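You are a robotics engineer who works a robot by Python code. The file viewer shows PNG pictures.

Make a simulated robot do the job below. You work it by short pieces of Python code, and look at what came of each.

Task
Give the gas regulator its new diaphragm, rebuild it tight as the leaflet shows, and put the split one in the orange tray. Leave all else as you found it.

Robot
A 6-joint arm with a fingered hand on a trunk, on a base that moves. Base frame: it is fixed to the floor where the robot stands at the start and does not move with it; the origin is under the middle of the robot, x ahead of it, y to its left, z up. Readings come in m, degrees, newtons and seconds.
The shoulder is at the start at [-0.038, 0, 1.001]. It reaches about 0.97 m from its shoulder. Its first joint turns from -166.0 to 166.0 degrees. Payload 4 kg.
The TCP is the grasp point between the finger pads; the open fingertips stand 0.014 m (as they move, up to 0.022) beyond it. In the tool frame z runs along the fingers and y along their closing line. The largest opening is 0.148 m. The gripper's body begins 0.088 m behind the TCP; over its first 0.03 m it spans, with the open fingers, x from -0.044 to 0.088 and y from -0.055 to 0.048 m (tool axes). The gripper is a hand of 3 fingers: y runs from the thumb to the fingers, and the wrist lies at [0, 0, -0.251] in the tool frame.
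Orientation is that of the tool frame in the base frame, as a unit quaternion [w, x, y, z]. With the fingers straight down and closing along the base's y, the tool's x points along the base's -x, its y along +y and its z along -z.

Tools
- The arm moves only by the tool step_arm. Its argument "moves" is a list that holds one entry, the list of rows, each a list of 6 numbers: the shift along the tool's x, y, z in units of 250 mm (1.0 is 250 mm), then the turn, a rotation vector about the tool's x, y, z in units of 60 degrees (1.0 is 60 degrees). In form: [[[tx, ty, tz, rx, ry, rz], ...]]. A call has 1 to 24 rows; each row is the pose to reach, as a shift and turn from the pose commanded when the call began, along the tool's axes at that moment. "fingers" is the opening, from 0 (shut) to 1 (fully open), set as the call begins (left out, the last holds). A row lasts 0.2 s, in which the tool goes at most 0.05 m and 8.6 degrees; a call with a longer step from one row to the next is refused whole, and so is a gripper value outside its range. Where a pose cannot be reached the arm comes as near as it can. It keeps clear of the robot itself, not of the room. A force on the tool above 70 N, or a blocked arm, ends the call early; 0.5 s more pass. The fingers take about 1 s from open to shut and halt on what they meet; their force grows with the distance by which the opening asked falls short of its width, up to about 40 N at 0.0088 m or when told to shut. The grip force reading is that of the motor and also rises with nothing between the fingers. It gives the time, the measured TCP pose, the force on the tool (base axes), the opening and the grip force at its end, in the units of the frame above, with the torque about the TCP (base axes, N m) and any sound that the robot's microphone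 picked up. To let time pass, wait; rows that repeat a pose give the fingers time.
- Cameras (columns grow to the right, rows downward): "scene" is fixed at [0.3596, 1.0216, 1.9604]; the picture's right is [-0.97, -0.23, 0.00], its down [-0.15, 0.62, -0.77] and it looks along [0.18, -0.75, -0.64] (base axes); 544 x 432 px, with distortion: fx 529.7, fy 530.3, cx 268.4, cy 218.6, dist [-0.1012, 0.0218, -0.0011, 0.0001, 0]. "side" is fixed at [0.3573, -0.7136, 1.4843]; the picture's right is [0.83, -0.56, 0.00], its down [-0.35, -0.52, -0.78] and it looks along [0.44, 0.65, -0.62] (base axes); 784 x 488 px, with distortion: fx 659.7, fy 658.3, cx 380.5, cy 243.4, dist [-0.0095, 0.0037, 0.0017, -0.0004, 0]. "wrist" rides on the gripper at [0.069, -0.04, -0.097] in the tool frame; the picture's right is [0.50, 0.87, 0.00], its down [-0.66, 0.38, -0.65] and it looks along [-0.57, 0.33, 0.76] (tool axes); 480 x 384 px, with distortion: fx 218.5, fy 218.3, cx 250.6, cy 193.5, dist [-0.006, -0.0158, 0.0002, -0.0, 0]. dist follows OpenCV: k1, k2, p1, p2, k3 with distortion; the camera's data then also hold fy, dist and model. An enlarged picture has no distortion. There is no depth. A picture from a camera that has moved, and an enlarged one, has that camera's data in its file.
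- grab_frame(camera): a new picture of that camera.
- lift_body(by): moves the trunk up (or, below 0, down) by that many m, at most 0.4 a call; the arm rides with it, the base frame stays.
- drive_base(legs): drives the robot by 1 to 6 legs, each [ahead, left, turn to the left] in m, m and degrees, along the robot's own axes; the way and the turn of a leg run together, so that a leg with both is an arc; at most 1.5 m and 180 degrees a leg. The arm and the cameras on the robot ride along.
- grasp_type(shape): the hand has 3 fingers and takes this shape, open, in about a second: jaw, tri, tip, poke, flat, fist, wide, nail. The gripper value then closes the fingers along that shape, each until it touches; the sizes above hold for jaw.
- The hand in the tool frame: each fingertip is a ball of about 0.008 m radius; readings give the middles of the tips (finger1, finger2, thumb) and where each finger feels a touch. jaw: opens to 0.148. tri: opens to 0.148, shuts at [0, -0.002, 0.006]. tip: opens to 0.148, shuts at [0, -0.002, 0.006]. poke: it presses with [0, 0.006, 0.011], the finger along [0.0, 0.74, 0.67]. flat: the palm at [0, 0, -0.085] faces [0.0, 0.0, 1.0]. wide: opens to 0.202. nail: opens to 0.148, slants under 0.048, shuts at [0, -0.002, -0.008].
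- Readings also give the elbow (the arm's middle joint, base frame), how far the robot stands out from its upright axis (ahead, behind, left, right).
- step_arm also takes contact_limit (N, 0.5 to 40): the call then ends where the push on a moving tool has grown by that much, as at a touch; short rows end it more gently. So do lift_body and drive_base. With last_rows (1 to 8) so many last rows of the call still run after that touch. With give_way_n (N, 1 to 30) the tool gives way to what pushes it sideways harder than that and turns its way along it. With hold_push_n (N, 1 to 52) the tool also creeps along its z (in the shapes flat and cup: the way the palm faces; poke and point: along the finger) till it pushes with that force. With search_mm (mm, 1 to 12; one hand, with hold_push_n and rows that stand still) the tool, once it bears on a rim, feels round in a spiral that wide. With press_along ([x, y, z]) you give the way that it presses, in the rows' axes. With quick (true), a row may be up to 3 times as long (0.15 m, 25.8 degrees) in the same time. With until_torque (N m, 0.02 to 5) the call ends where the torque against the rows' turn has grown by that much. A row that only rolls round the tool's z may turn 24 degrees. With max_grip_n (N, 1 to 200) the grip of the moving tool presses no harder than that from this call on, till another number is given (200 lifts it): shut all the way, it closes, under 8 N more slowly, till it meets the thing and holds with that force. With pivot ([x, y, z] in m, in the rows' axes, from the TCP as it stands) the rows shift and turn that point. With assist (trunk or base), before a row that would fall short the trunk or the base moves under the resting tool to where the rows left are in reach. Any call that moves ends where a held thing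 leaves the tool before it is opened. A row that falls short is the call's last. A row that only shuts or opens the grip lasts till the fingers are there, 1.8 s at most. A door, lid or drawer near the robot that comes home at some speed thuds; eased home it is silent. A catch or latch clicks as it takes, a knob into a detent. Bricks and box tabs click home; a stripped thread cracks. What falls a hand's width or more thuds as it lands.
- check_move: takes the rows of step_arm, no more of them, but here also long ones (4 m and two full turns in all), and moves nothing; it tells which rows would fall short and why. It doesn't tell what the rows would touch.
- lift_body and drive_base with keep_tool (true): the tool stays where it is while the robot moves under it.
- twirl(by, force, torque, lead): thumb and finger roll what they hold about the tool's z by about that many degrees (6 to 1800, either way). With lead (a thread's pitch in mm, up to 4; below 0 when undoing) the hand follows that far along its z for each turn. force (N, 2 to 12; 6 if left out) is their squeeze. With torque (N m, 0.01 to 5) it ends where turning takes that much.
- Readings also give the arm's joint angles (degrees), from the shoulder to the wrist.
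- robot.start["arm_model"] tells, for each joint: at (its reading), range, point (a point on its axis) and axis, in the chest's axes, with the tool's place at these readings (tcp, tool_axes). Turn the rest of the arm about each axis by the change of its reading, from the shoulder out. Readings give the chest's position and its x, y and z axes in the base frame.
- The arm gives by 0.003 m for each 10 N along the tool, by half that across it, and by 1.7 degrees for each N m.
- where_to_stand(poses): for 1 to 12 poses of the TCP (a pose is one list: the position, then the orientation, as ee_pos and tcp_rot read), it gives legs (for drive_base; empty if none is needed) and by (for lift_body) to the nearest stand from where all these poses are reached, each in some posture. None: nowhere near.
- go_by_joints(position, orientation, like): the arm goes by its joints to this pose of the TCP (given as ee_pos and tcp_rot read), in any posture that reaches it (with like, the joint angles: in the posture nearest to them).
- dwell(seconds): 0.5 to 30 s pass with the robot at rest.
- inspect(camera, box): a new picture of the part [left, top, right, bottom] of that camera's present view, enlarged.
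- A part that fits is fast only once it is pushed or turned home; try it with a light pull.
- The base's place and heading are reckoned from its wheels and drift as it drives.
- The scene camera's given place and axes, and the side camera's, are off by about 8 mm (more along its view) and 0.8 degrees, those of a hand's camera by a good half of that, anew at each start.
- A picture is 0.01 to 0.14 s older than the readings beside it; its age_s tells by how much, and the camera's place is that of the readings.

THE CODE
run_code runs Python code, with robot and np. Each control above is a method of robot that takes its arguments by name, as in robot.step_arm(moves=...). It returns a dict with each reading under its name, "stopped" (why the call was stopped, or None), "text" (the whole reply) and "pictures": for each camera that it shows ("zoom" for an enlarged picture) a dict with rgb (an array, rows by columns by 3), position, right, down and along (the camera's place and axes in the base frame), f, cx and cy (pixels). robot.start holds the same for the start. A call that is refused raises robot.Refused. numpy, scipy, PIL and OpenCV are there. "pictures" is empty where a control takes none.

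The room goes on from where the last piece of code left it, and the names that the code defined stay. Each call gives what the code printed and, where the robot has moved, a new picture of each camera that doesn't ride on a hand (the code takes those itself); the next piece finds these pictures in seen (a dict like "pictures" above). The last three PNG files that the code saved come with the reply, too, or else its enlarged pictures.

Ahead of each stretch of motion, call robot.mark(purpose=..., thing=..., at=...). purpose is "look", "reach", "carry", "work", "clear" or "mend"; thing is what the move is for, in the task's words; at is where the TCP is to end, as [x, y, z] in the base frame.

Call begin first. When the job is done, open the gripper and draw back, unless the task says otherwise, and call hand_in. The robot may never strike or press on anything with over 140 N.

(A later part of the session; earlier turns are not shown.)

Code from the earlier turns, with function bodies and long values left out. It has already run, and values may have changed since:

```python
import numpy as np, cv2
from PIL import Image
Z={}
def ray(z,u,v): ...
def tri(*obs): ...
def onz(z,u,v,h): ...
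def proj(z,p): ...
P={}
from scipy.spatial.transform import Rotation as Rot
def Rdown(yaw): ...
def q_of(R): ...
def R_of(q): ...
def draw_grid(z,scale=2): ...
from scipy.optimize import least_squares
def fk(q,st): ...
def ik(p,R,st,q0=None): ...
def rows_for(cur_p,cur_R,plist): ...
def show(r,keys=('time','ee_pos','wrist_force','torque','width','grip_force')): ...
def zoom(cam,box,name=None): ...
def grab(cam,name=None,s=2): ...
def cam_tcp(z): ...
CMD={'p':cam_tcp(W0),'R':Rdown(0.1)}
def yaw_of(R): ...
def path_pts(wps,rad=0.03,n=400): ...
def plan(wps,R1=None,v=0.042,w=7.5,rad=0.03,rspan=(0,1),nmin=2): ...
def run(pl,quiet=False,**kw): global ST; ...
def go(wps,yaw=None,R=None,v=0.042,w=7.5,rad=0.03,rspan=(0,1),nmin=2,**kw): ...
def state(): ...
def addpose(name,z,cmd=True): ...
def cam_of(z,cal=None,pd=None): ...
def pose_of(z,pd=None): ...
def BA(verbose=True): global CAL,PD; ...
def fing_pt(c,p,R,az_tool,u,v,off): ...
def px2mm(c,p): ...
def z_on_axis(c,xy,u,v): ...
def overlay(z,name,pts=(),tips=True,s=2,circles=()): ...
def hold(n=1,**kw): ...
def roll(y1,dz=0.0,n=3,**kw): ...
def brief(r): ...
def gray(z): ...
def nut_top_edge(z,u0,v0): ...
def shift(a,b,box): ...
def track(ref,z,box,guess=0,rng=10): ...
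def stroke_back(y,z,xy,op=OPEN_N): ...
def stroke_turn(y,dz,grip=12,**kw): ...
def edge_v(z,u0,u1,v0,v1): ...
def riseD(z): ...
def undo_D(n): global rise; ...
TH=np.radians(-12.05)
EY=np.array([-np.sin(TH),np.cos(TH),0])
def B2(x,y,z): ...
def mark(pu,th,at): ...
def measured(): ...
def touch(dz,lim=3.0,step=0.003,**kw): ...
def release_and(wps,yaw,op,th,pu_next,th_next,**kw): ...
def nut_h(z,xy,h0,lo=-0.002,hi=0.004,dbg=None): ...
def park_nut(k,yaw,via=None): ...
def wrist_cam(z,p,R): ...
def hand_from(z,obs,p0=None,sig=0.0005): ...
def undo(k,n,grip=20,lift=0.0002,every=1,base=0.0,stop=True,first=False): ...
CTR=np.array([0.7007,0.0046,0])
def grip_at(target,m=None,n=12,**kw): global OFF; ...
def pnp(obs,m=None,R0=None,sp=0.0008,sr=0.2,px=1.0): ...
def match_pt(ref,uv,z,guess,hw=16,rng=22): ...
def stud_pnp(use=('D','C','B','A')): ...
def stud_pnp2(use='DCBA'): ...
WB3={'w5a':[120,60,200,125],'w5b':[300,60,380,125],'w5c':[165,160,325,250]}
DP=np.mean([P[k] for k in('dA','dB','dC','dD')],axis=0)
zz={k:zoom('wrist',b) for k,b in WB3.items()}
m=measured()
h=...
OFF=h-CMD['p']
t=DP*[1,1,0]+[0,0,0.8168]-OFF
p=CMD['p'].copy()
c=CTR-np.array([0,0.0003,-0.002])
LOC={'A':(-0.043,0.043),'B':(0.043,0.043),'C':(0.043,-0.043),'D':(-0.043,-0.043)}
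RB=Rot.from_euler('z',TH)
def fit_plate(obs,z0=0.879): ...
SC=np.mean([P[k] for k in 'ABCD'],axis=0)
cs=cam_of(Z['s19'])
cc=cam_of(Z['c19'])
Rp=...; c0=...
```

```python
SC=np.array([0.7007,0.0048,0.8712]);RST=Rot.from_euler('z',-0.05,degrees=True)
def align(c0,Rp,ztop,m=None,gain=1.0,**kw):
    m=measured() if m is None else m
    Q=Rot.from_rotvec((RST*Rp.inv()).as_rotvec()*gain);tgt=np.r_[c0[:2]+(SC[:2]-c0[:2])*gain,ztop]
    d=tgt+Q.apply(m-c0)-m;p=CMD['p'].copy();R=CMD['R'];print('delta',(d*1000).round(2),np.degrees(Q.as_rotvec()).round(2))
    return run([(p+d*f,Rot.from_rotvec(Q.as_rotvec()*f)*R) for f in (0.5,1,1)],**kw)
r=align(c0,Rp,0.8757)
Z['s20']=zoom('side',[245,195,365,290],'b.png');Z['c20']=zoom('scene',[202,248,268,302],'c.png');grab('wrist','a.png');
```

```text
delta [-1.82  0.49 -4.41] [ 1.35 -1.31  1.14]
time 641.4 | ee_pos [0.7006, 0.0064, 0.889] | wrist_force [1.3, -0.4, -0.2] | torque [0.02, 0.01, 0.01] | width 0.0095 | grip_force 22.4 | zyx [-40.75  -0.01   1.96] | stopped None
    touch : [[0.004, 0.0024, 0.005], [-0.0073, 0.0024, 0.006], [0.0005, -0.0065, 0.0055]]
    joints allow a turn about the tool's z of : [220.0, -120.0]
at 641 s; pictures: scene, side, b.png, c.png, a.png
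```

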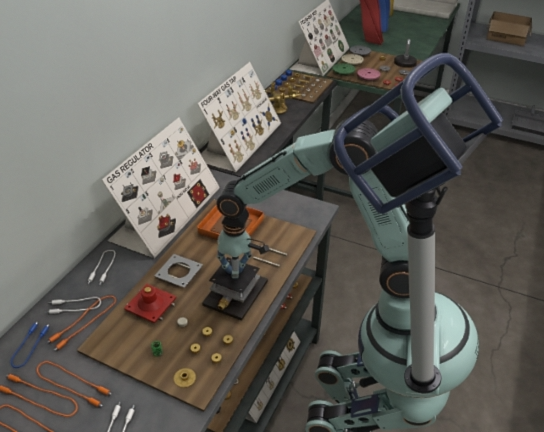

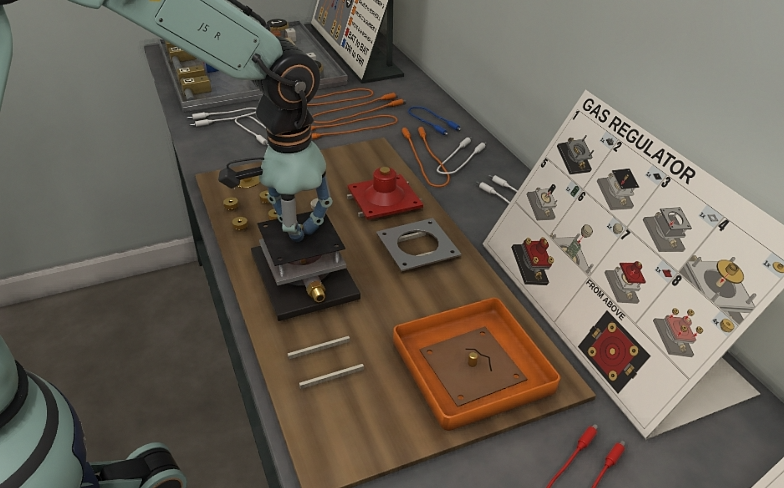

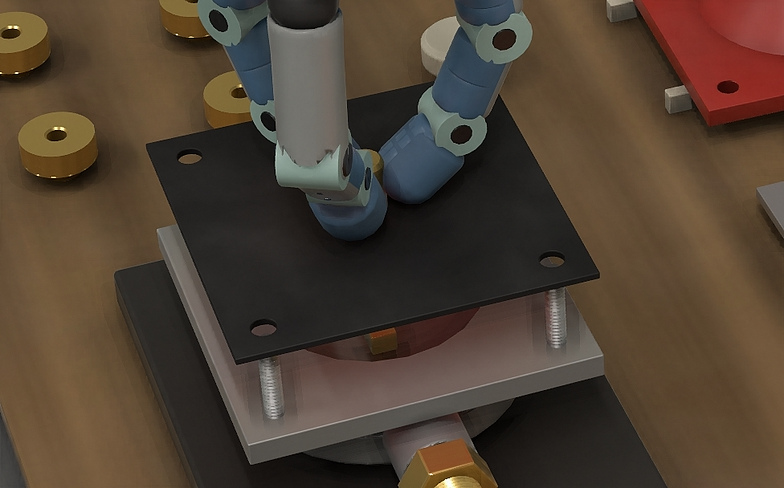

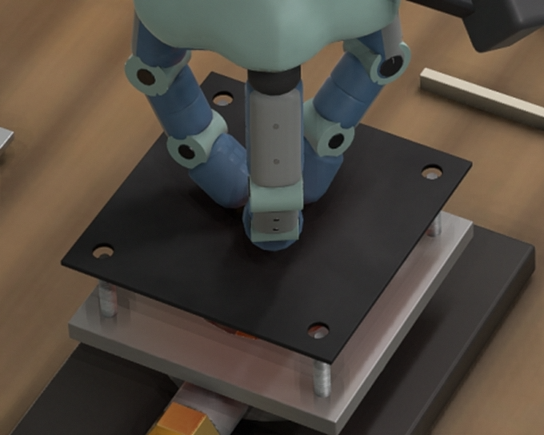

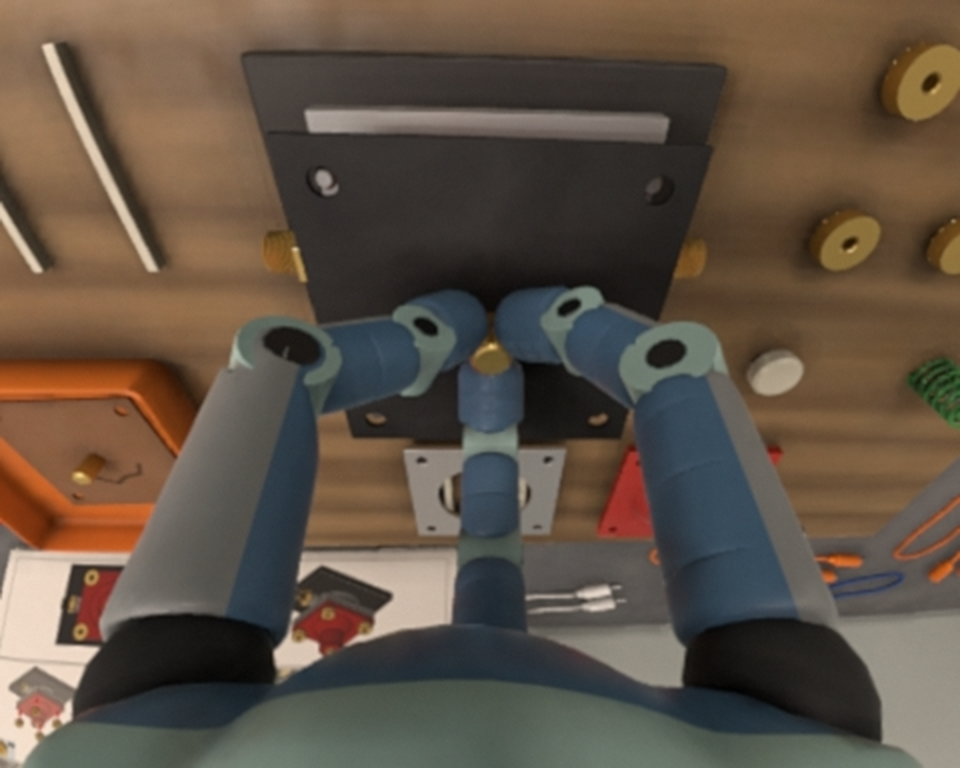

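```python
cs=cam_of(Z['s20']);cc=cam_of(Z['c20'])
c0,Rp=fit_plate([(cs,'A',(189.5,156.5),1),(cs,'D',(263,327.5),1),(cs,'C',(552,259),1),(cc,'A',(318,330),1),(cc,'B',(103,251),1),(cc,'C',(222.5,98.5),1),(cc,'D',(431.5,171.5),1)])
```

```text
centre [0.7007 0.0053 0.8747] err mm [0.03 0.52] rotvec deg [ 0.22  0.03 -0.44] res 0.4
   A [0.2 0.7 3.7]
   B [0.1 0.4 3.4]
   C [-0.6  0.   3.2]
   D [-0.4  0.9  3.3]
at 641 s; pictures: none, as the robot has not moved
```

```python
p=CMD['p']+[0.0001,-0.0004,0];R=Rot.from_euler('z',0.35,degrees=True)*CMD['R'];m0=measured();OFF=m0-CMD['p']
r=run([(p+[0,0,-d],R) for d in (0.001,0.003,0.006,0.009,0.013,0.017,0.021,0.025,0.028,0.030,0.032)],contact_limit=3.5)
m=measured();print(m,m-m0)
if r['stopped']: CMD['p']=np.r_[CMD['p'][:2],m[2]-OFF[2]]
Z['s21']=zoom('side',[245,195,365,290],'b.png');Z['c21']=zoom('scene',[202,248,268,302],'c.png');grab('wrist','a.png');
```

```text
time 644.3 | ee_pos [0.6984, 0.0058, 0.8595] | wrist_force [0.4, 0.6, 1.2] | torque [0.0, 0.01, -0.01] | width 0.0095 | grip_force 22.7 | zyx [-40.24   0.02   2.07] | stopped stopped in row 11: the force on the tool changed by as much as was asked; the commanded pose now lies on the row's line, as far along as the tool got
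    touch : [[0.004, 0.0034, 0.0044], [-0.0066, 0.0028, 0.0052], [-0.0006, -0.0063, 0.0055]]
    joints allow a turn about the tool's z of : [220.0, -120.0]
    stopped in row 11 : the force on the tool changed by as much as was asked; the commanded pose now lies on the row's line, as far along as the tool got
[0.699  0.0052 0.8605] [-0.0011 -0.0007 -0.0289]
at 644 s; pictures: scene, side, b.png, c.png, a.png
```

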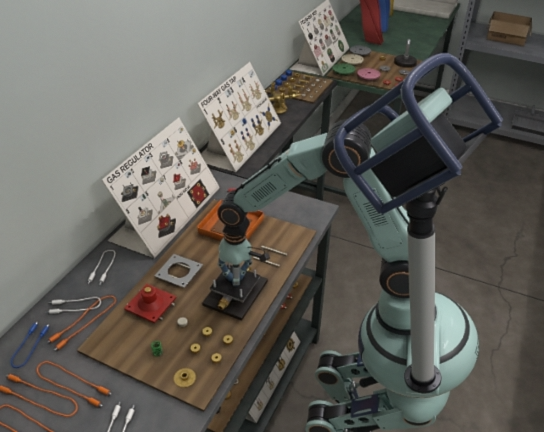

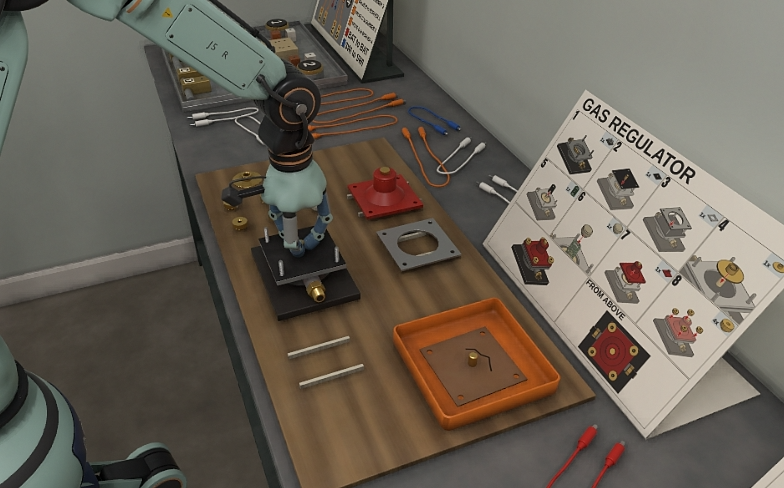

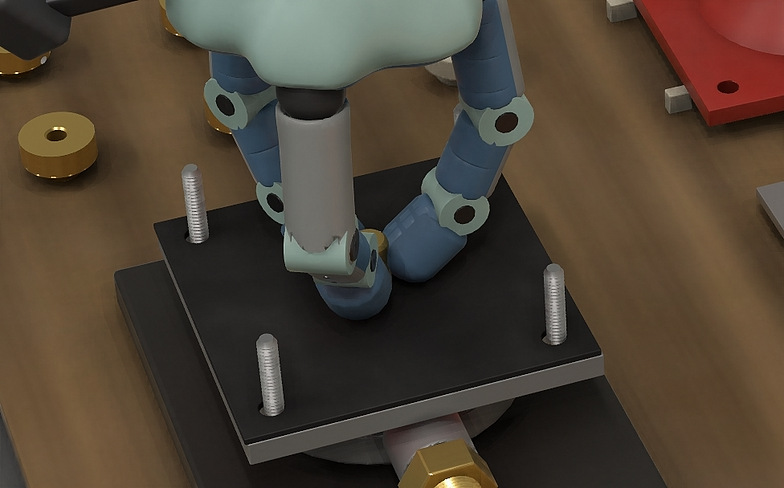

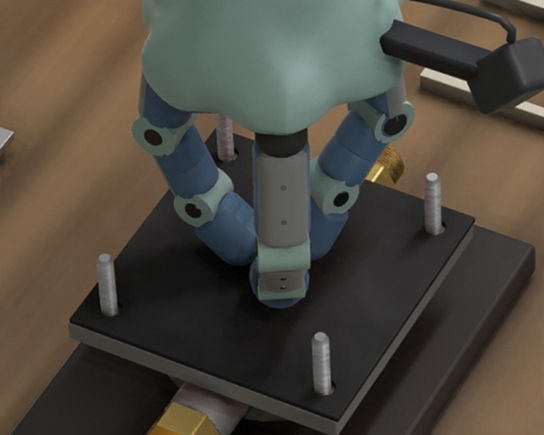

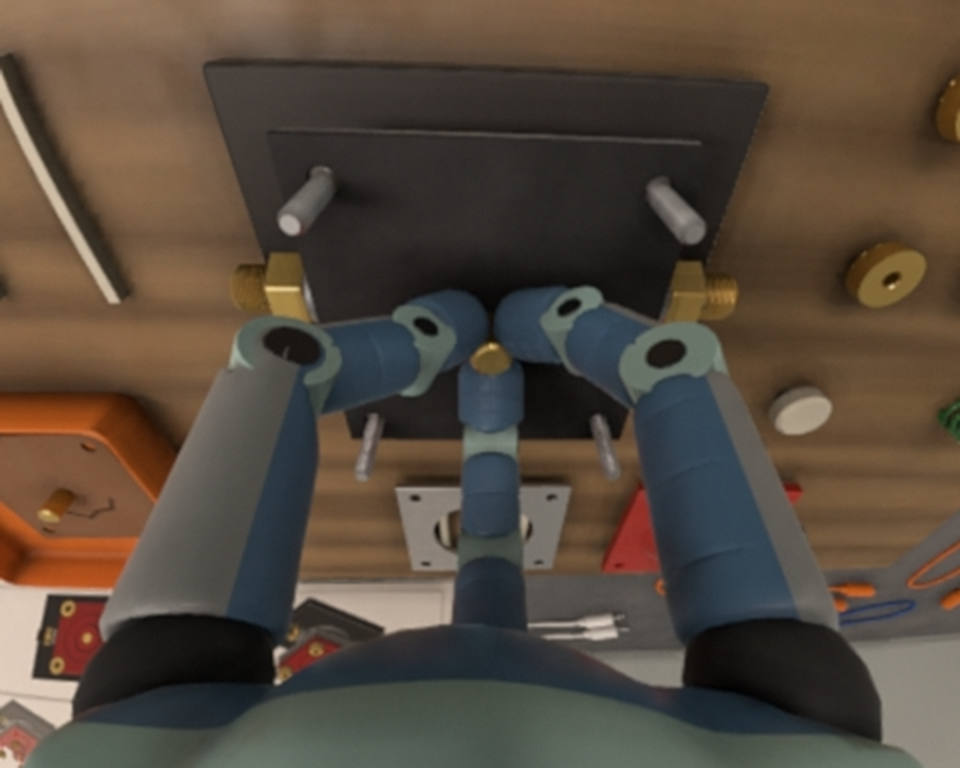

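```python
Z['s22']=zoom('side',[368,207,473,282],'a.png');Z['c22']=zoom('scene',[148,248,208,293],'b.png')
```

```text
at 644 s; pictures: a.png, b.png
```

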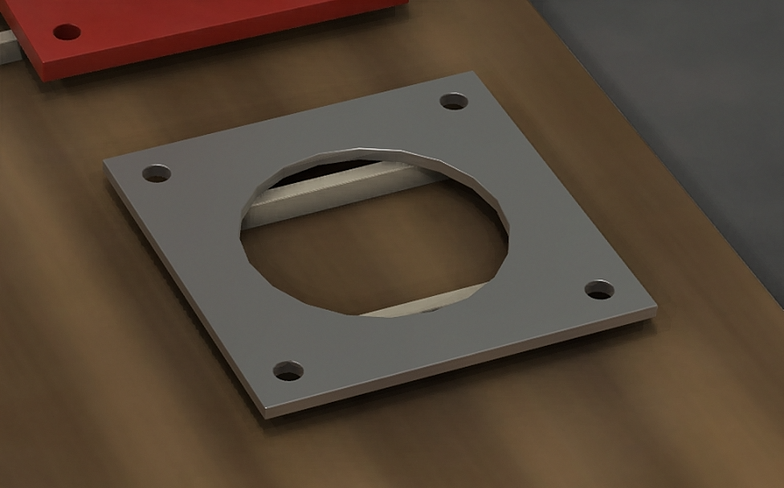

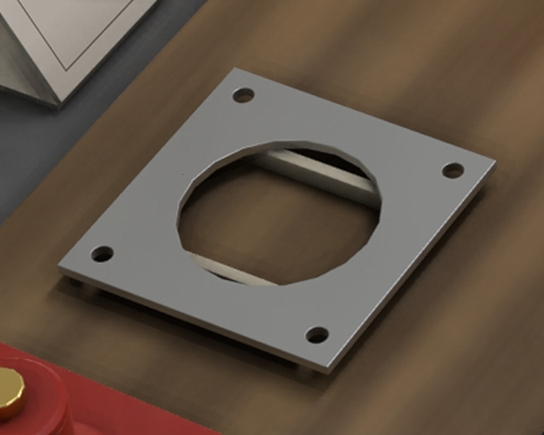

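```python
cs=cam_of(Z['s22']);cc=cam_of(Z['c22'])
cr,Rr=fit_plate([(cs,'A',(156,173),1),(cs,'B',(453.5,101),1),(cs,'C',(599,289),1),(cs,'D',(288,370),1),(cc,'A',(317,335),1),(cc,'B',(101.5,254),1),(cc,'C',(243,95),1),(cc,'D',(453.5,170.5),1)],0.8026)
yr=-12.05+np.degrees(Rr.as_rotvec()[2]);ey=Rot.from_euler('z',yr,degrees=True).apply([0,1,0])
GR=cr*[1,1,0]-0.025*ey+[0,0,cr[2]+0.005];print(GR,yr)
p=CMD['p'].copy();OFF=np.array([0.0,0.0,-0.002]);mark('clear','new diaphragm',p+[0,0,0.05])
run([(p+[0,0,d],CMD['R']) for d in (0.0003,0.0006,0.003,0.015,0.035)],fingers=0.19,quiet=True)
mark('reach','clamp ring of the gas regulator',GR)
r=go([np.r_[p[:2],0.925],GR*[1,1,0]-OFF+[0,0,0.91],GR-OFF+[0,0,0.001]],yaw=yr,rad=0.03,v=0.03,fingers=0.97,rspan=(0,0.7))
state();grab('wrist','a.png');zoom('side',[355,195,475,290],'b.png');zoom('side',[245,205,365,295],'c.png');
```

```text
centre [ 0.8946 -0.0374  0.8037] err mm [193.9  -42.23] rotvec deg [-0.16  0.   -0.11] res 0.8
   A [193.8 -42.2 -67.6]
   B [193.8 -42.1 -67.8]
   C [193.5 -42.6 -67.5]
   D [193.6 -42.1 -67.5]
[ 0.8893 -0.0619  0.8087] -12.159599431716847
time 649.3 | ee_pos [0.8904, -0.0602, 0.8062] | wrist_force [-0.1, -0.3, 0.2] | torque [0.0, 0.03, -0.01] | width 0.1434 | grip_force 0.1 | zyx [-12.17   0.26   0.32] | stopped None
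    joints allow a turn about the tool's z of : [250.0, -80.0]
cmd [ 0.8893 -0.0619  0.8117] cam [ 0.8915 -0.0605  0.8067] ee [ 0.8904 -0.0602  0.8062] fk [ 0.8902 -0.0595  0.8076] yaw cmd -12.16
at 649 s; pictures: scene, side, a.png, b.png, c.png
```

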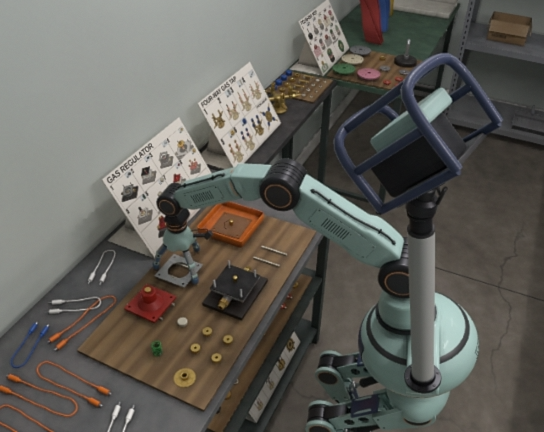

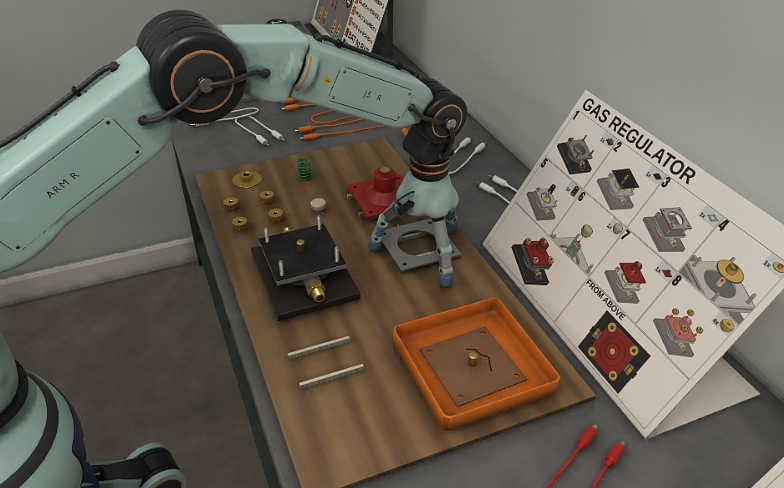

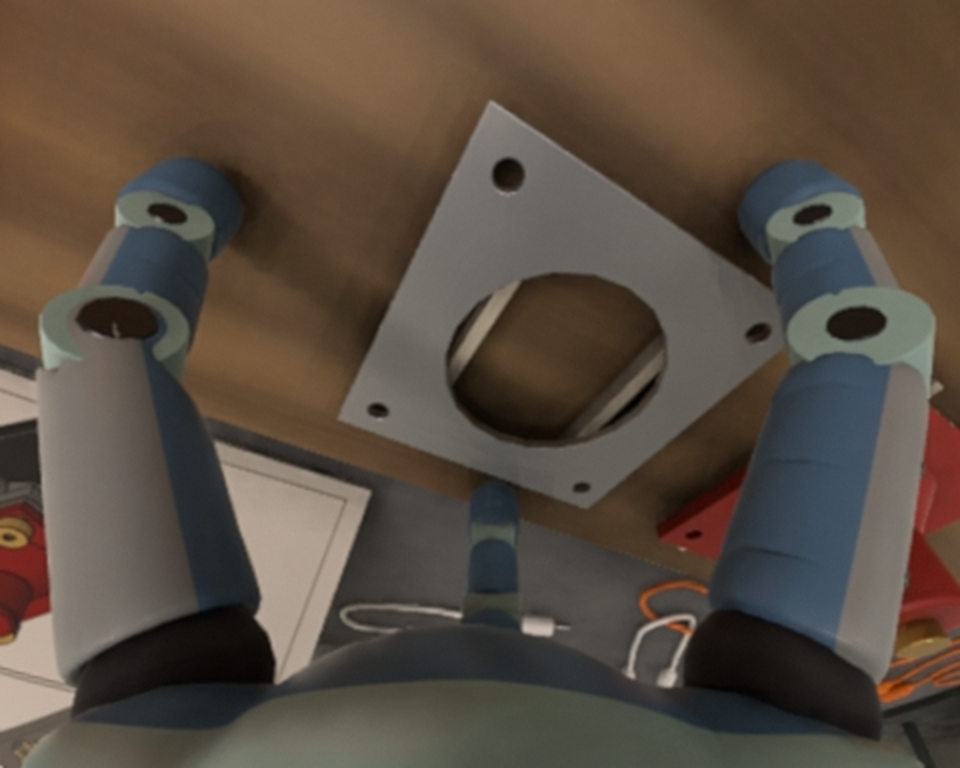

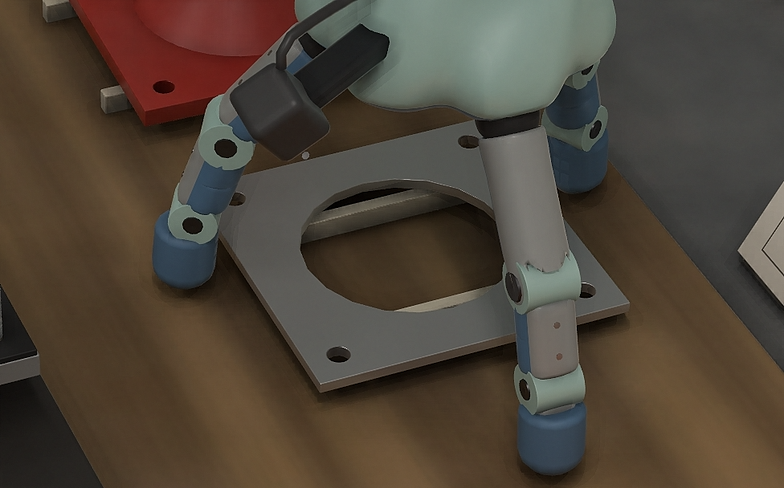

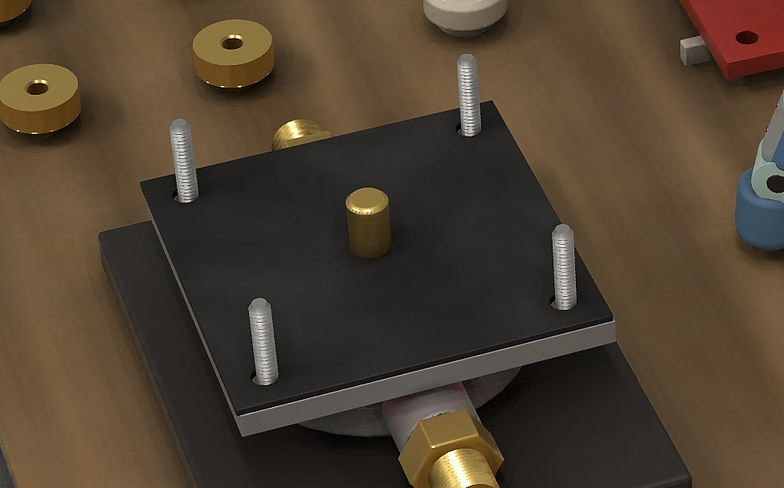

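```python
WB4={'w6a':[215,40,295,110],'w6b':[160,185,310,265],'w6c':[340,135,410,195]}
zz={k:zoom('wrist',b) for k,b in WB4.items()};Image.fromarray(np.hstack([zz[k]['rgb'] for k in WB4])).save('a.png')
```

```text
at 649 s; pictures: a.png
```

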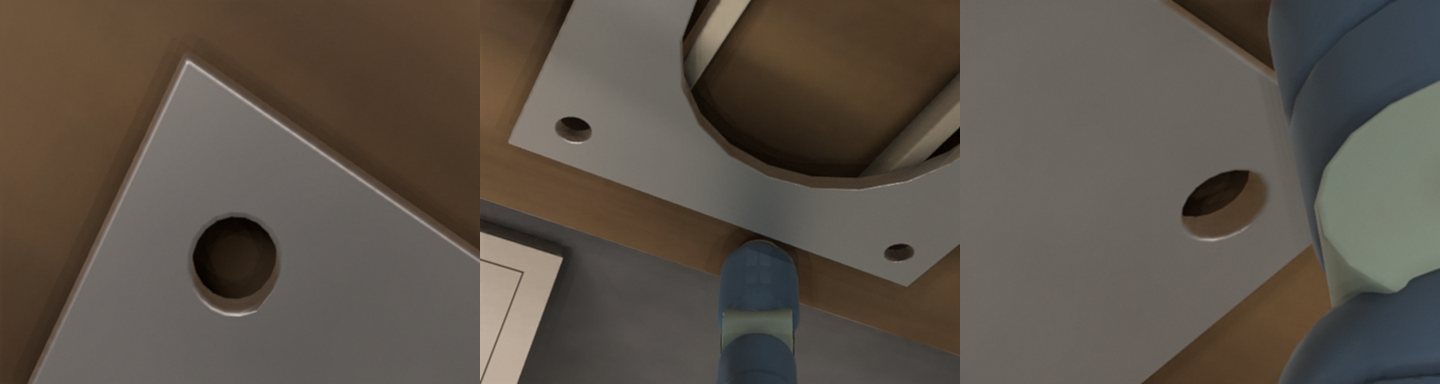

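```python
m=measured()
HP={n:cr+(Rr*RB).apply([*LOC[n],0]) for n in 'ABCD'}
h,Rh=pnp([(zz['w6a'],HP['D'],(234.5,264)),(zz['w6b'],HP['C'],(93.5,130)),(zz['w6b'],HP['B'],(419,252.5)),(zz['w6c'],HP['A'],(264.5,205))],m,sp=0.003,sr=0.3)
print(m,'ring centre in tool',Rh.inv().apply(cr-h))
for n,xy in (('f1',(-0.06,0.01)),('f2',(0.06,0.01)),('th',(0,-0.054))): print(n,Rh.inv().apply(cr+(Rr*RB).apply([*xy,0])-h))
```

```text
pnp [ 0.8901 -0.0597  0.8074] ZYX [-12.13   0.31   0.13] res [-0.1  0.4 -0.2 -0.7 -0.2 -0.   0.3 -0.1]
[ 0.8907 -0.0602  0.8068] ring centre in tool [0.0003 0.0227 0.0038]
f1 [0.0603 0.0328 0.0042]
f2 [-0.0597  0.0327  0.0035]
th [ 0.0003 -0.0313  0.0035]
at 649 s; pictures: none, as the robot has not moved
```

```python
p=CMD['p']-0.0015*ey+[0,0,0.0009]
r=run([(p,CMD['R']),(p,CMD['R'])],fingers=0.0,max_grip_n=18)
r=hold(3);print(r['fingertips'])
r=robot.dwell(seconds=1.0);ST=r;show(r);print(r['fingertips'],measured())
grab('wrist','a.png');zoom('side',[355,195,475,290],'b.png');
```

```text
time 650.2 | ee_pos [0.8904, -0.0616, 0.8083] | wrist_force [-0.6, -0.4, -0.2] | torque [0.01, 0.03, -0.02] | width 0.1281 | grip_force 0.1 | zyx [-12.17   0.15   0.33] | stopped None
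    touch : [[0.0546, 0.0355, 0.0071], [-0.0542, 0.0346, 0.006], None]
    joints allow a turn about the tool's z of : [250.0, -80.0]
time 651.4 | ee_pos [0.8904, -0.0617, 0.8082] | wrist_force [-0.4, 0.0, -0.4] | torque [0.03, 0.0, -0.03] | width 0.1232 | grip_force 0.2 | zyx [-12.17   0.26   0.32] | stopped None
    mean force : [-0.44, 0.19, 0.21]
    touch : [[0.0541, 0.0353, 0.0076], None, None]
    joints allow a turn about the tool's z of : [250.0, -80.0]
[[0.0611, 0.0345, 0.0063], [-0.0622, 0.036, 0.006], [-0.0001, -0.0641, 0.0063]]
time 652.5 | ee_pos [0.8906, -0.0613, 0.8087] | wrist_force [0.5, 0.6, 1.3] | torque [0.07, 0.06, -0.01] | width 0.0977 | grip_force 18.2 | zyx [-12.29   0.28   0.43] | stopped None
    mean force : [0.13, 0.88, 0.37]
    touch : [[0.0527, 0.0239, 0.0069], [-0.0541, 0.0261, 0.0068], [0.0007, -0.038, 0.0072]]
[[0.0586, 0.024, 0.0072], [-0.0605, 0.0261, 0.0067], [0.0004, -0.0452, 0.0065]] [ 0.8905 -0.0618  0.8095]
at 653 s; pictures: scene, side, a.png, b.png
```

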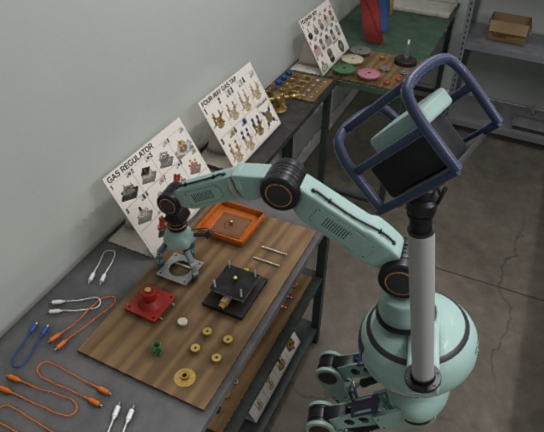

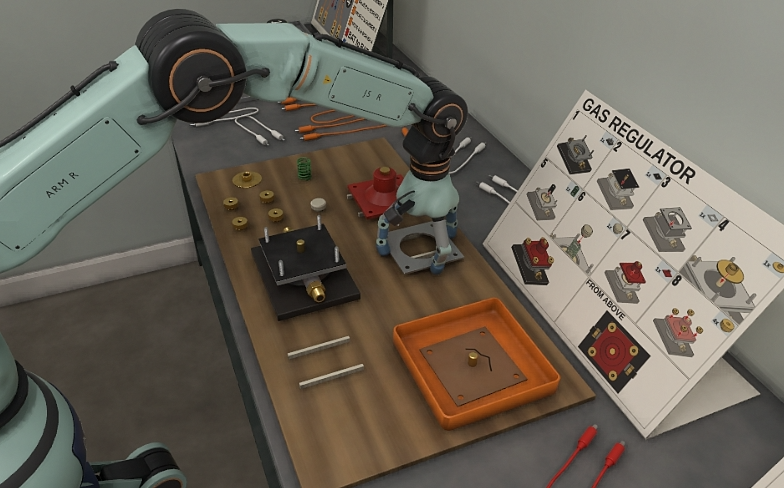

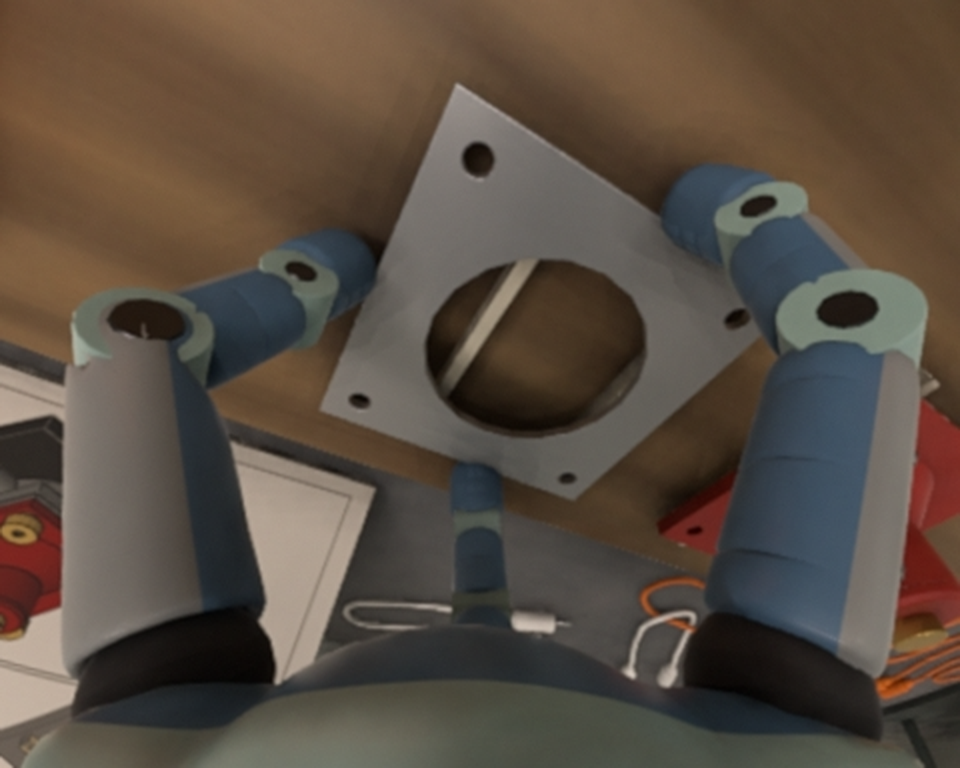

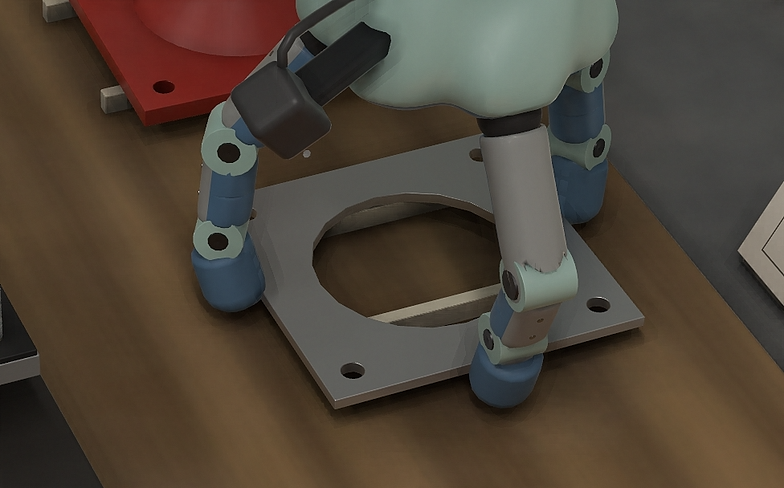

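```python
mark('carry','clamp ring of the gas regulator',CTR-0.016*EY+[0,0,0.854])
p=CMD['p'].copy()
r=run([(p+[0,0,d],CMD['R']) for d in (0.0,0.0002,0.0005,0.003,0.008,0.013,0.015)],fingers=0.0,max_grip_n=24);print(r['fingertips'])
grab('wrist','a.png');zoom('side',[355,195,475,290],'b.png');
```

```text
time 654.3 | ee_pos [0.889, -0.0621, 0.824] | wrist_force [-0.6, 0.1, -2.5] | torque [-0.02, -0.01, -0.01] | width 0.0845 | grip_force 24.0 | zyx [-12.17   0.26   0.32] | stopped None
    touch : [[0.0558, 0.0239, 0.016], [-0.0513, 0.0223, 0.0074], [-0.0041, -0.0394, 0.0125]]
    joints allow a turn about the tool's z of : [250.0, -80.0]
[[0.0548, 0.0209, 0.0066], [-0.0553, 0.022, 0.0062], [-0.0002, -0.0372, 0.0054]]
at 654 s; pictures: scene, side, a.png, b.png
```

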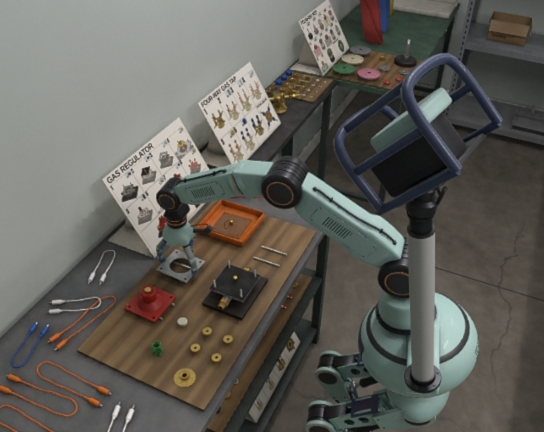

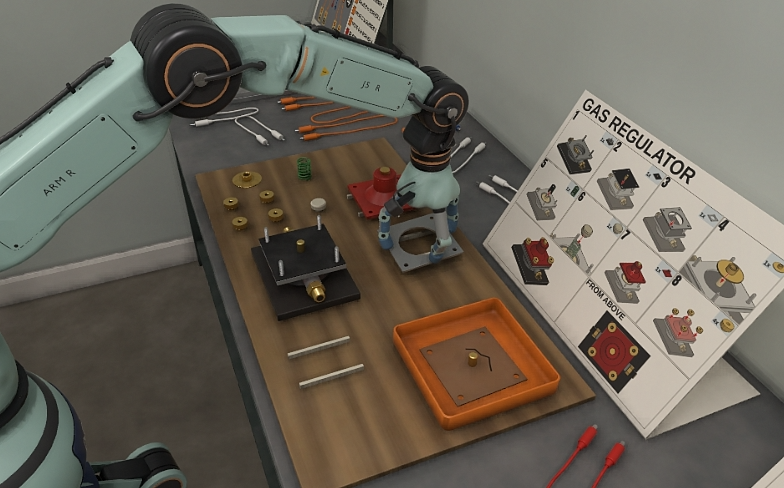

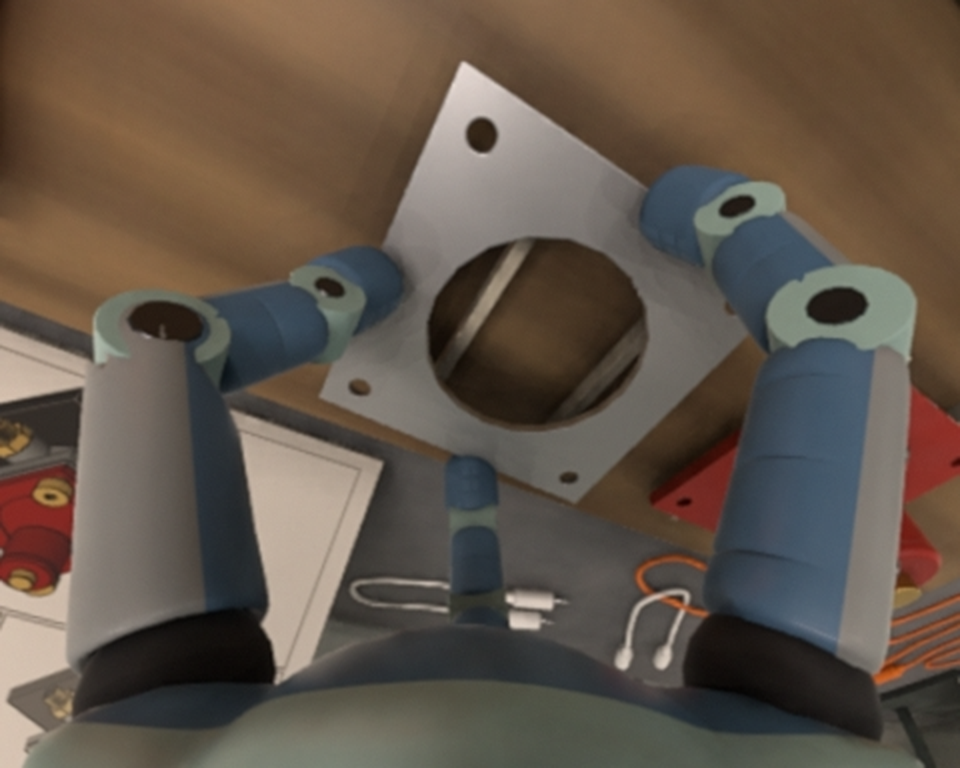

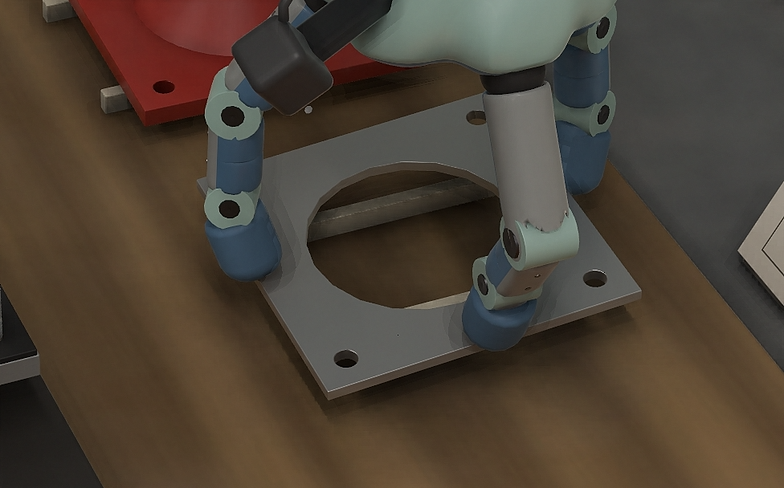

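```python
mark('mend','clamp ring of the gas regulator',GR)
OFF=measured()-CMD['p']
r=touch(-0.012,lim=2.5,step=0.003)
p=CMD['p'].copy()
r=run([(p+[0,0,d],CMD['R']) for d in (0.0,0.0002,0.0004,0.0004)],fingers=0.97)
grab('wrist','a.png');Z['s22']=zoom('side',[355,195,475,290],'b.png');Z['c22']=zoom('scene',[145,243,215,298],'c.png');print(measured())
```

```text
time 655.7 | ee_pos [0.8893, -0.062, 0.8156] | wrist_force [0.1, 0.8, -2.5] | torque [-0.06, -0.01, 0.02] | width 0.0845 | grip_force 23.7 | zyx [-12.17   0.26   0.32] | stopped stopped in row 4: the force on the tool changed by as much as was asked; the commanded pose now lies on the row's line, as far along as the tool got
    touch : [[0.0563, 0.0244, 0.016], [-0.0512, 0.0207, 0.0062], [-0.0036, -0.0393, 0.0127]]
    joints allow a turn about the tool's z of : [250.0, -80.0]
    stopped in row 4 : the force on the tool changed by as much as was asked; the commanded pose now lies on the row's line, as far along as the tool got
   measured [ 0.8896 -0.0625  0.8163]
time 657.5 | ee_pos [0.8888, -0.0624, 0.816] | wrist_force [0.2, 0.1, -0.7] | torque [0.0, 0.02, -0.01] | width 0.1433 | grip_force 0.1 | zyx [-12.17   0.15   0.33] | stopped None
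    joints allow a turn about the tool's z of : [250.0, -80.0]
[ 0.8895 -0.0627  0.8172]
at 658 s; pictures: scene, side, a.png, b.png, c.png
```

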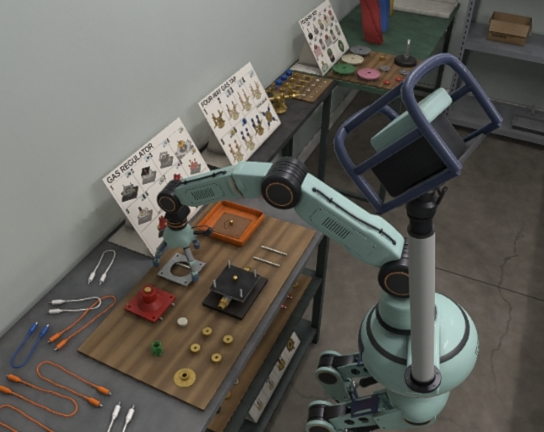

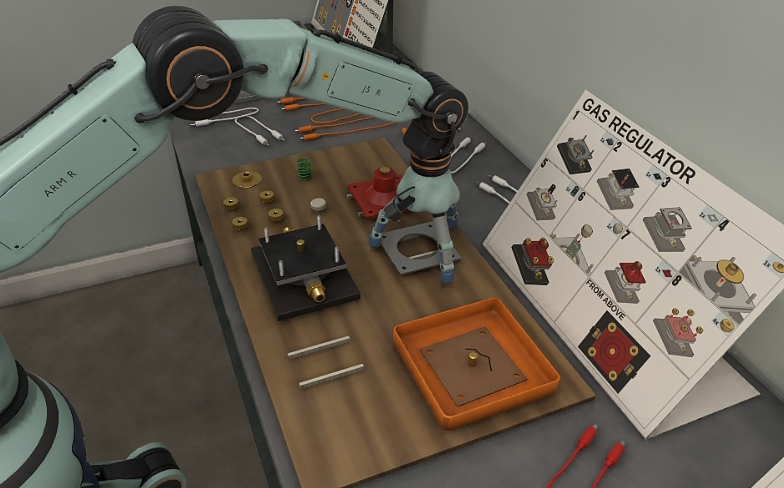

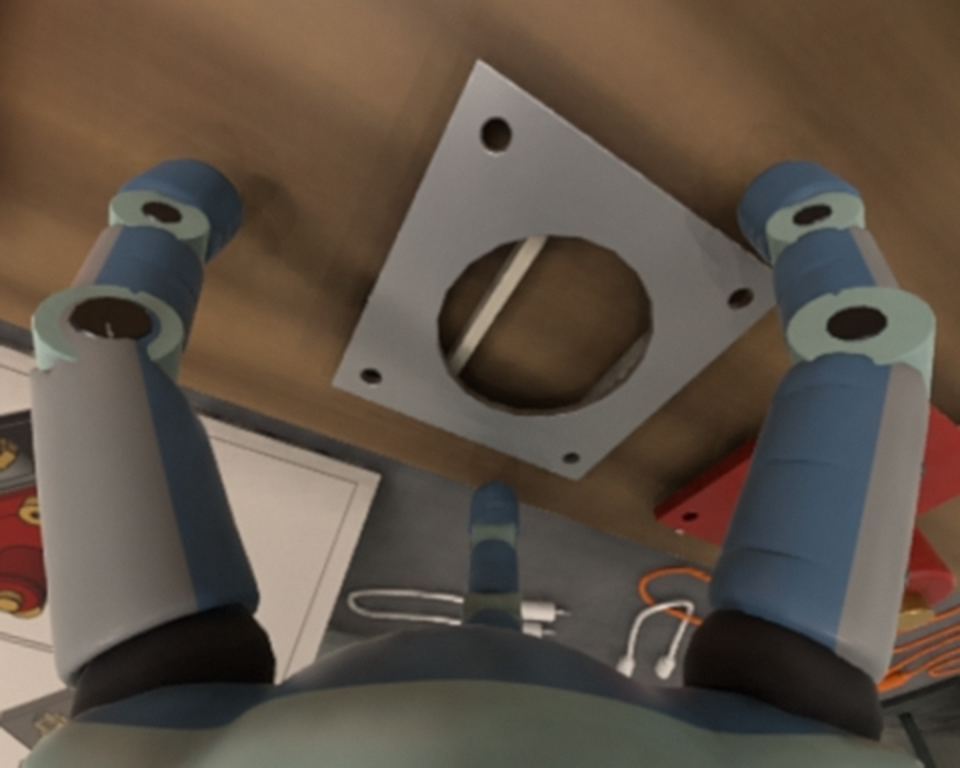

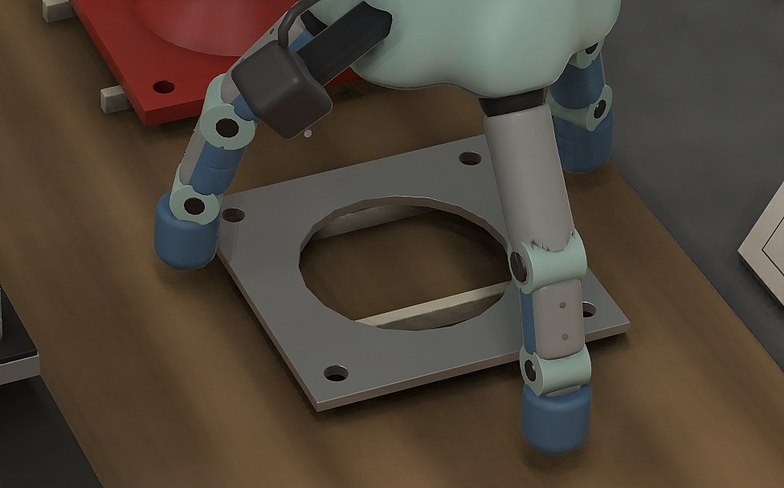

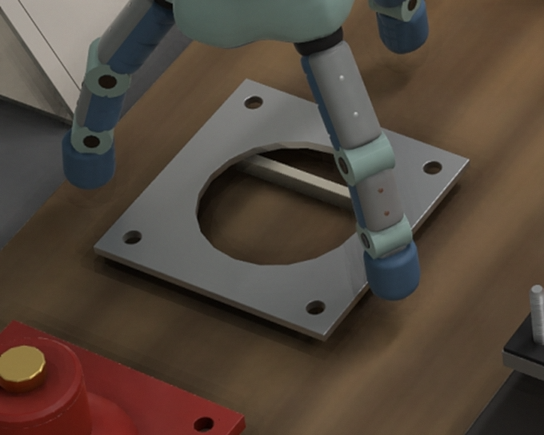

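```python
cs=cam_of(Z['s22']);cc=cam_of(Z['c22'])
cr,Rr=fit_plate([(cs,'A',(233,215),1),(cs,'B',(469.5,158.5),1),(cs,'D',(336,373),1),(cc,'A',(316,307.5),1),(cc,'B',(132,237),1),(cc,'C',(253.5,102),1),(cc,'D',(432,167.5),1)],0.8036)
yr=-12.05+np.degrees(Rr.as_rotvec()[2]);ey=Rot.from_euler('z',yr,degrees=True).apply([0,1,0])
GR=cr*[1,1,0]-0.0225*ey+[0,0,0.8066];print(GR,yr)
OFF=measured()-CMD['p'];print(OFF)
r=go([GR-OFF+[0,0,0.006],GR-OFF+[0,0,0.0005]],yaw=yr,v=0.006,rad=0.005)
zz={k:zoom('wrist',b) for k,b in WB4.items()};Image.fromarray(np.hstack([zz[k]['rgb'] for k in WB4])).save('a.png');m=measured();print(m)
```

```text
centre [ 0.8889 -0.0448  0.8037] err mm [188.16 -49.65] rotvec deg [-0.21 -0.06 -0.46] res 0.9
   A [188.4 -49.4 -67.7]
   B [188.2 -49.8 -67.8]
   C [187.5 -50.2 -67.4]
   D [187.7 -49.2 -67.5]
[ 0.884  -0.0668  0.8066] -12.513771792432188
[ 0.0005  0.0007 -0.0021]
time 658.8 | ee_pos [0.8836, -0.0652, 0.8061] | wrist_force [-0.3, -0.3, 0.0] | torque [-0.02, 0.01, 0.0] | width 0.1433 | grip_force 0.1 | zyx [-12.17   0.15   0.33] | stopped None
    joints allow a turn about the tool's z of : [250.0, -80.0]
[ 0.8835 -0.0656  0.8071]
at 659 s; pictures: scene, side, a.png
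```

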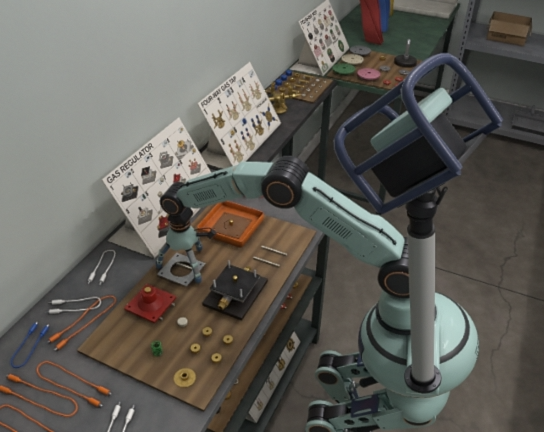

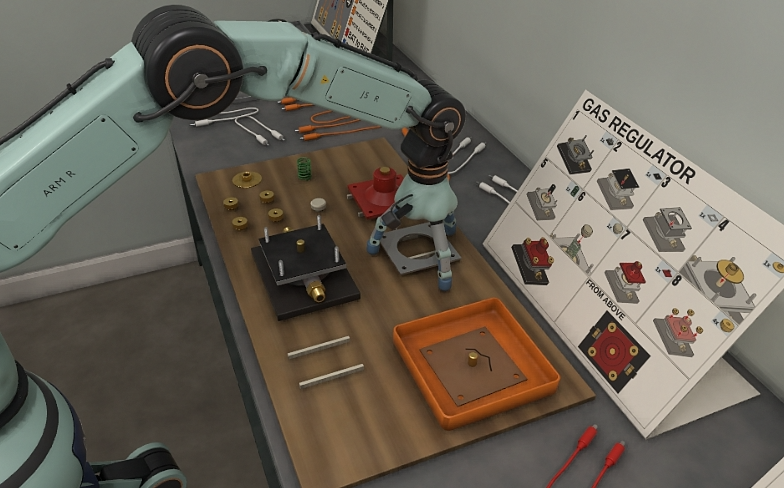

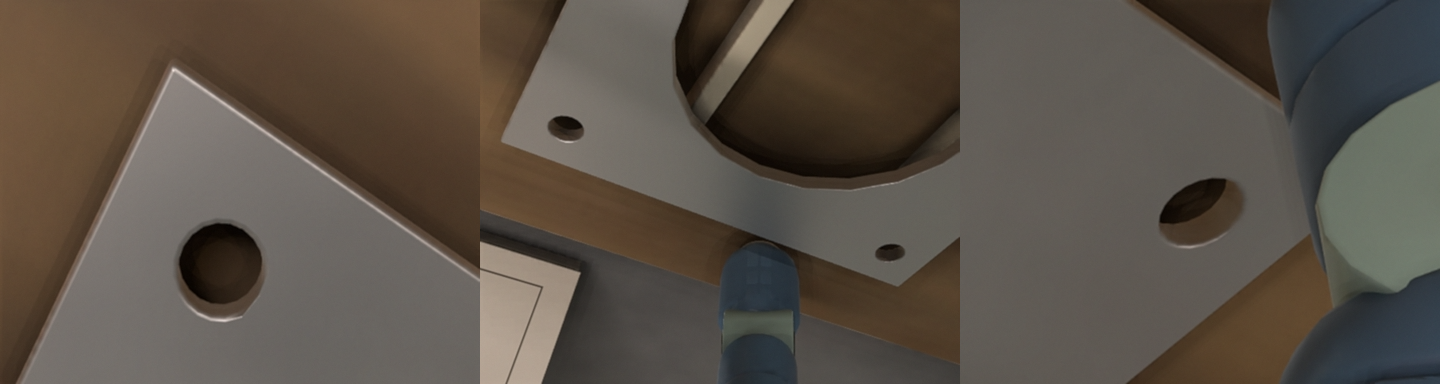

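```python
HP={n:cr+(Rr*RB).apply([*LOC[n],0]) for n in 'ABCD'}
h,Rh=pnp([(zz['w6a'],HP['D'],(220,269.5)),(zz['w6b'],HP['C'],(86,129)),(zz['w6b'],HP['B'],(410,253)),(zz['w6c'],HP['A'],(241.5,212.5))],m,sp=0.003,sr=0.3)
print(m,'ring centre in tool',Rh.inv().apply(cr-h))
for n,xy in (('f1',(-0.06,0.01)),('f2',(0.06,0.01)),('th',(0,-0.054))): print(n,Rh.inv().apply(cr+(Rr*RB).apply([*xy,0])-h))
```

```text
pnp [ 0.8833 -0.0658  0.8079] ZYX [-12.08   0.22   0.03] res [-0.3  0.4 -0.2 -0.5  0.  -0.   0.3 -0.2]
[ 0.8835 -0.0656  0.8071] ring centre in tool [-0.0011  0.0217  0.0042]
f1 [0.0588 0.0321 0.0046]
f2 [-0.0612  0.0312  0.0039]
th [-0.0007 -0.0323  0.004 ]
at 659 s; pictures: none, as the robot has not moved
```

```python
p=CMD['p']+[0.0008,-0.0004,-0.0012]
r=run([(p,CMD['R']),(p,CMD['R'])],fingers=0.0,max_grip_n=18)
r=robot.dwell(seconds=2.0);ST=r;show(r);print(r['fingertips'],measured())
grab('wrist','a.png');zoom('side',[355,195,475,290],'b.png');
```

```text
time 659.6 | ee_pos [0.885, -0.0654, 0.8046] | wrist_force [0.4, 0.1, -0.5] | torque [0.01, 0.0, 0.0] | width 0.1272 | grip_force 0.1 | zyx [-12.17   0.15   0.33] | stopped None
    touch : [[0.0532, 0.0351, 0.006], [-0.0551, 0.0347, 0.0052], None]
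    joints allow a turn about the tool's z of : [250.0, -80.0]
time 661.7 | ee_pos [0.8851, -0.0656, 0.8066] | wrist_force [1.1, 2.1, 2.3] | torque [-0.05, -0.01, -0.02] | width 0.1012 | grip_force 18.0 | zyx [-12.17   0.15   0.33] | stopped None
    mean force : [0.14, 1.05, 0.51]
    touch : [[0.0529, 0.024, 0.0072], [-0.0557, 0.0272, 0.0073], [-0.0002, -0.0425, 0.0089]]
[[0.0571, 0.0254, 0.007], [-0.0598, 0.0272, 0.0069], [-0.0005, -0.0474, 0.0069]] [ 0.8848 -0.066   0.8062]
at 662 s; pictures: scene, side, a.png, b.png
```

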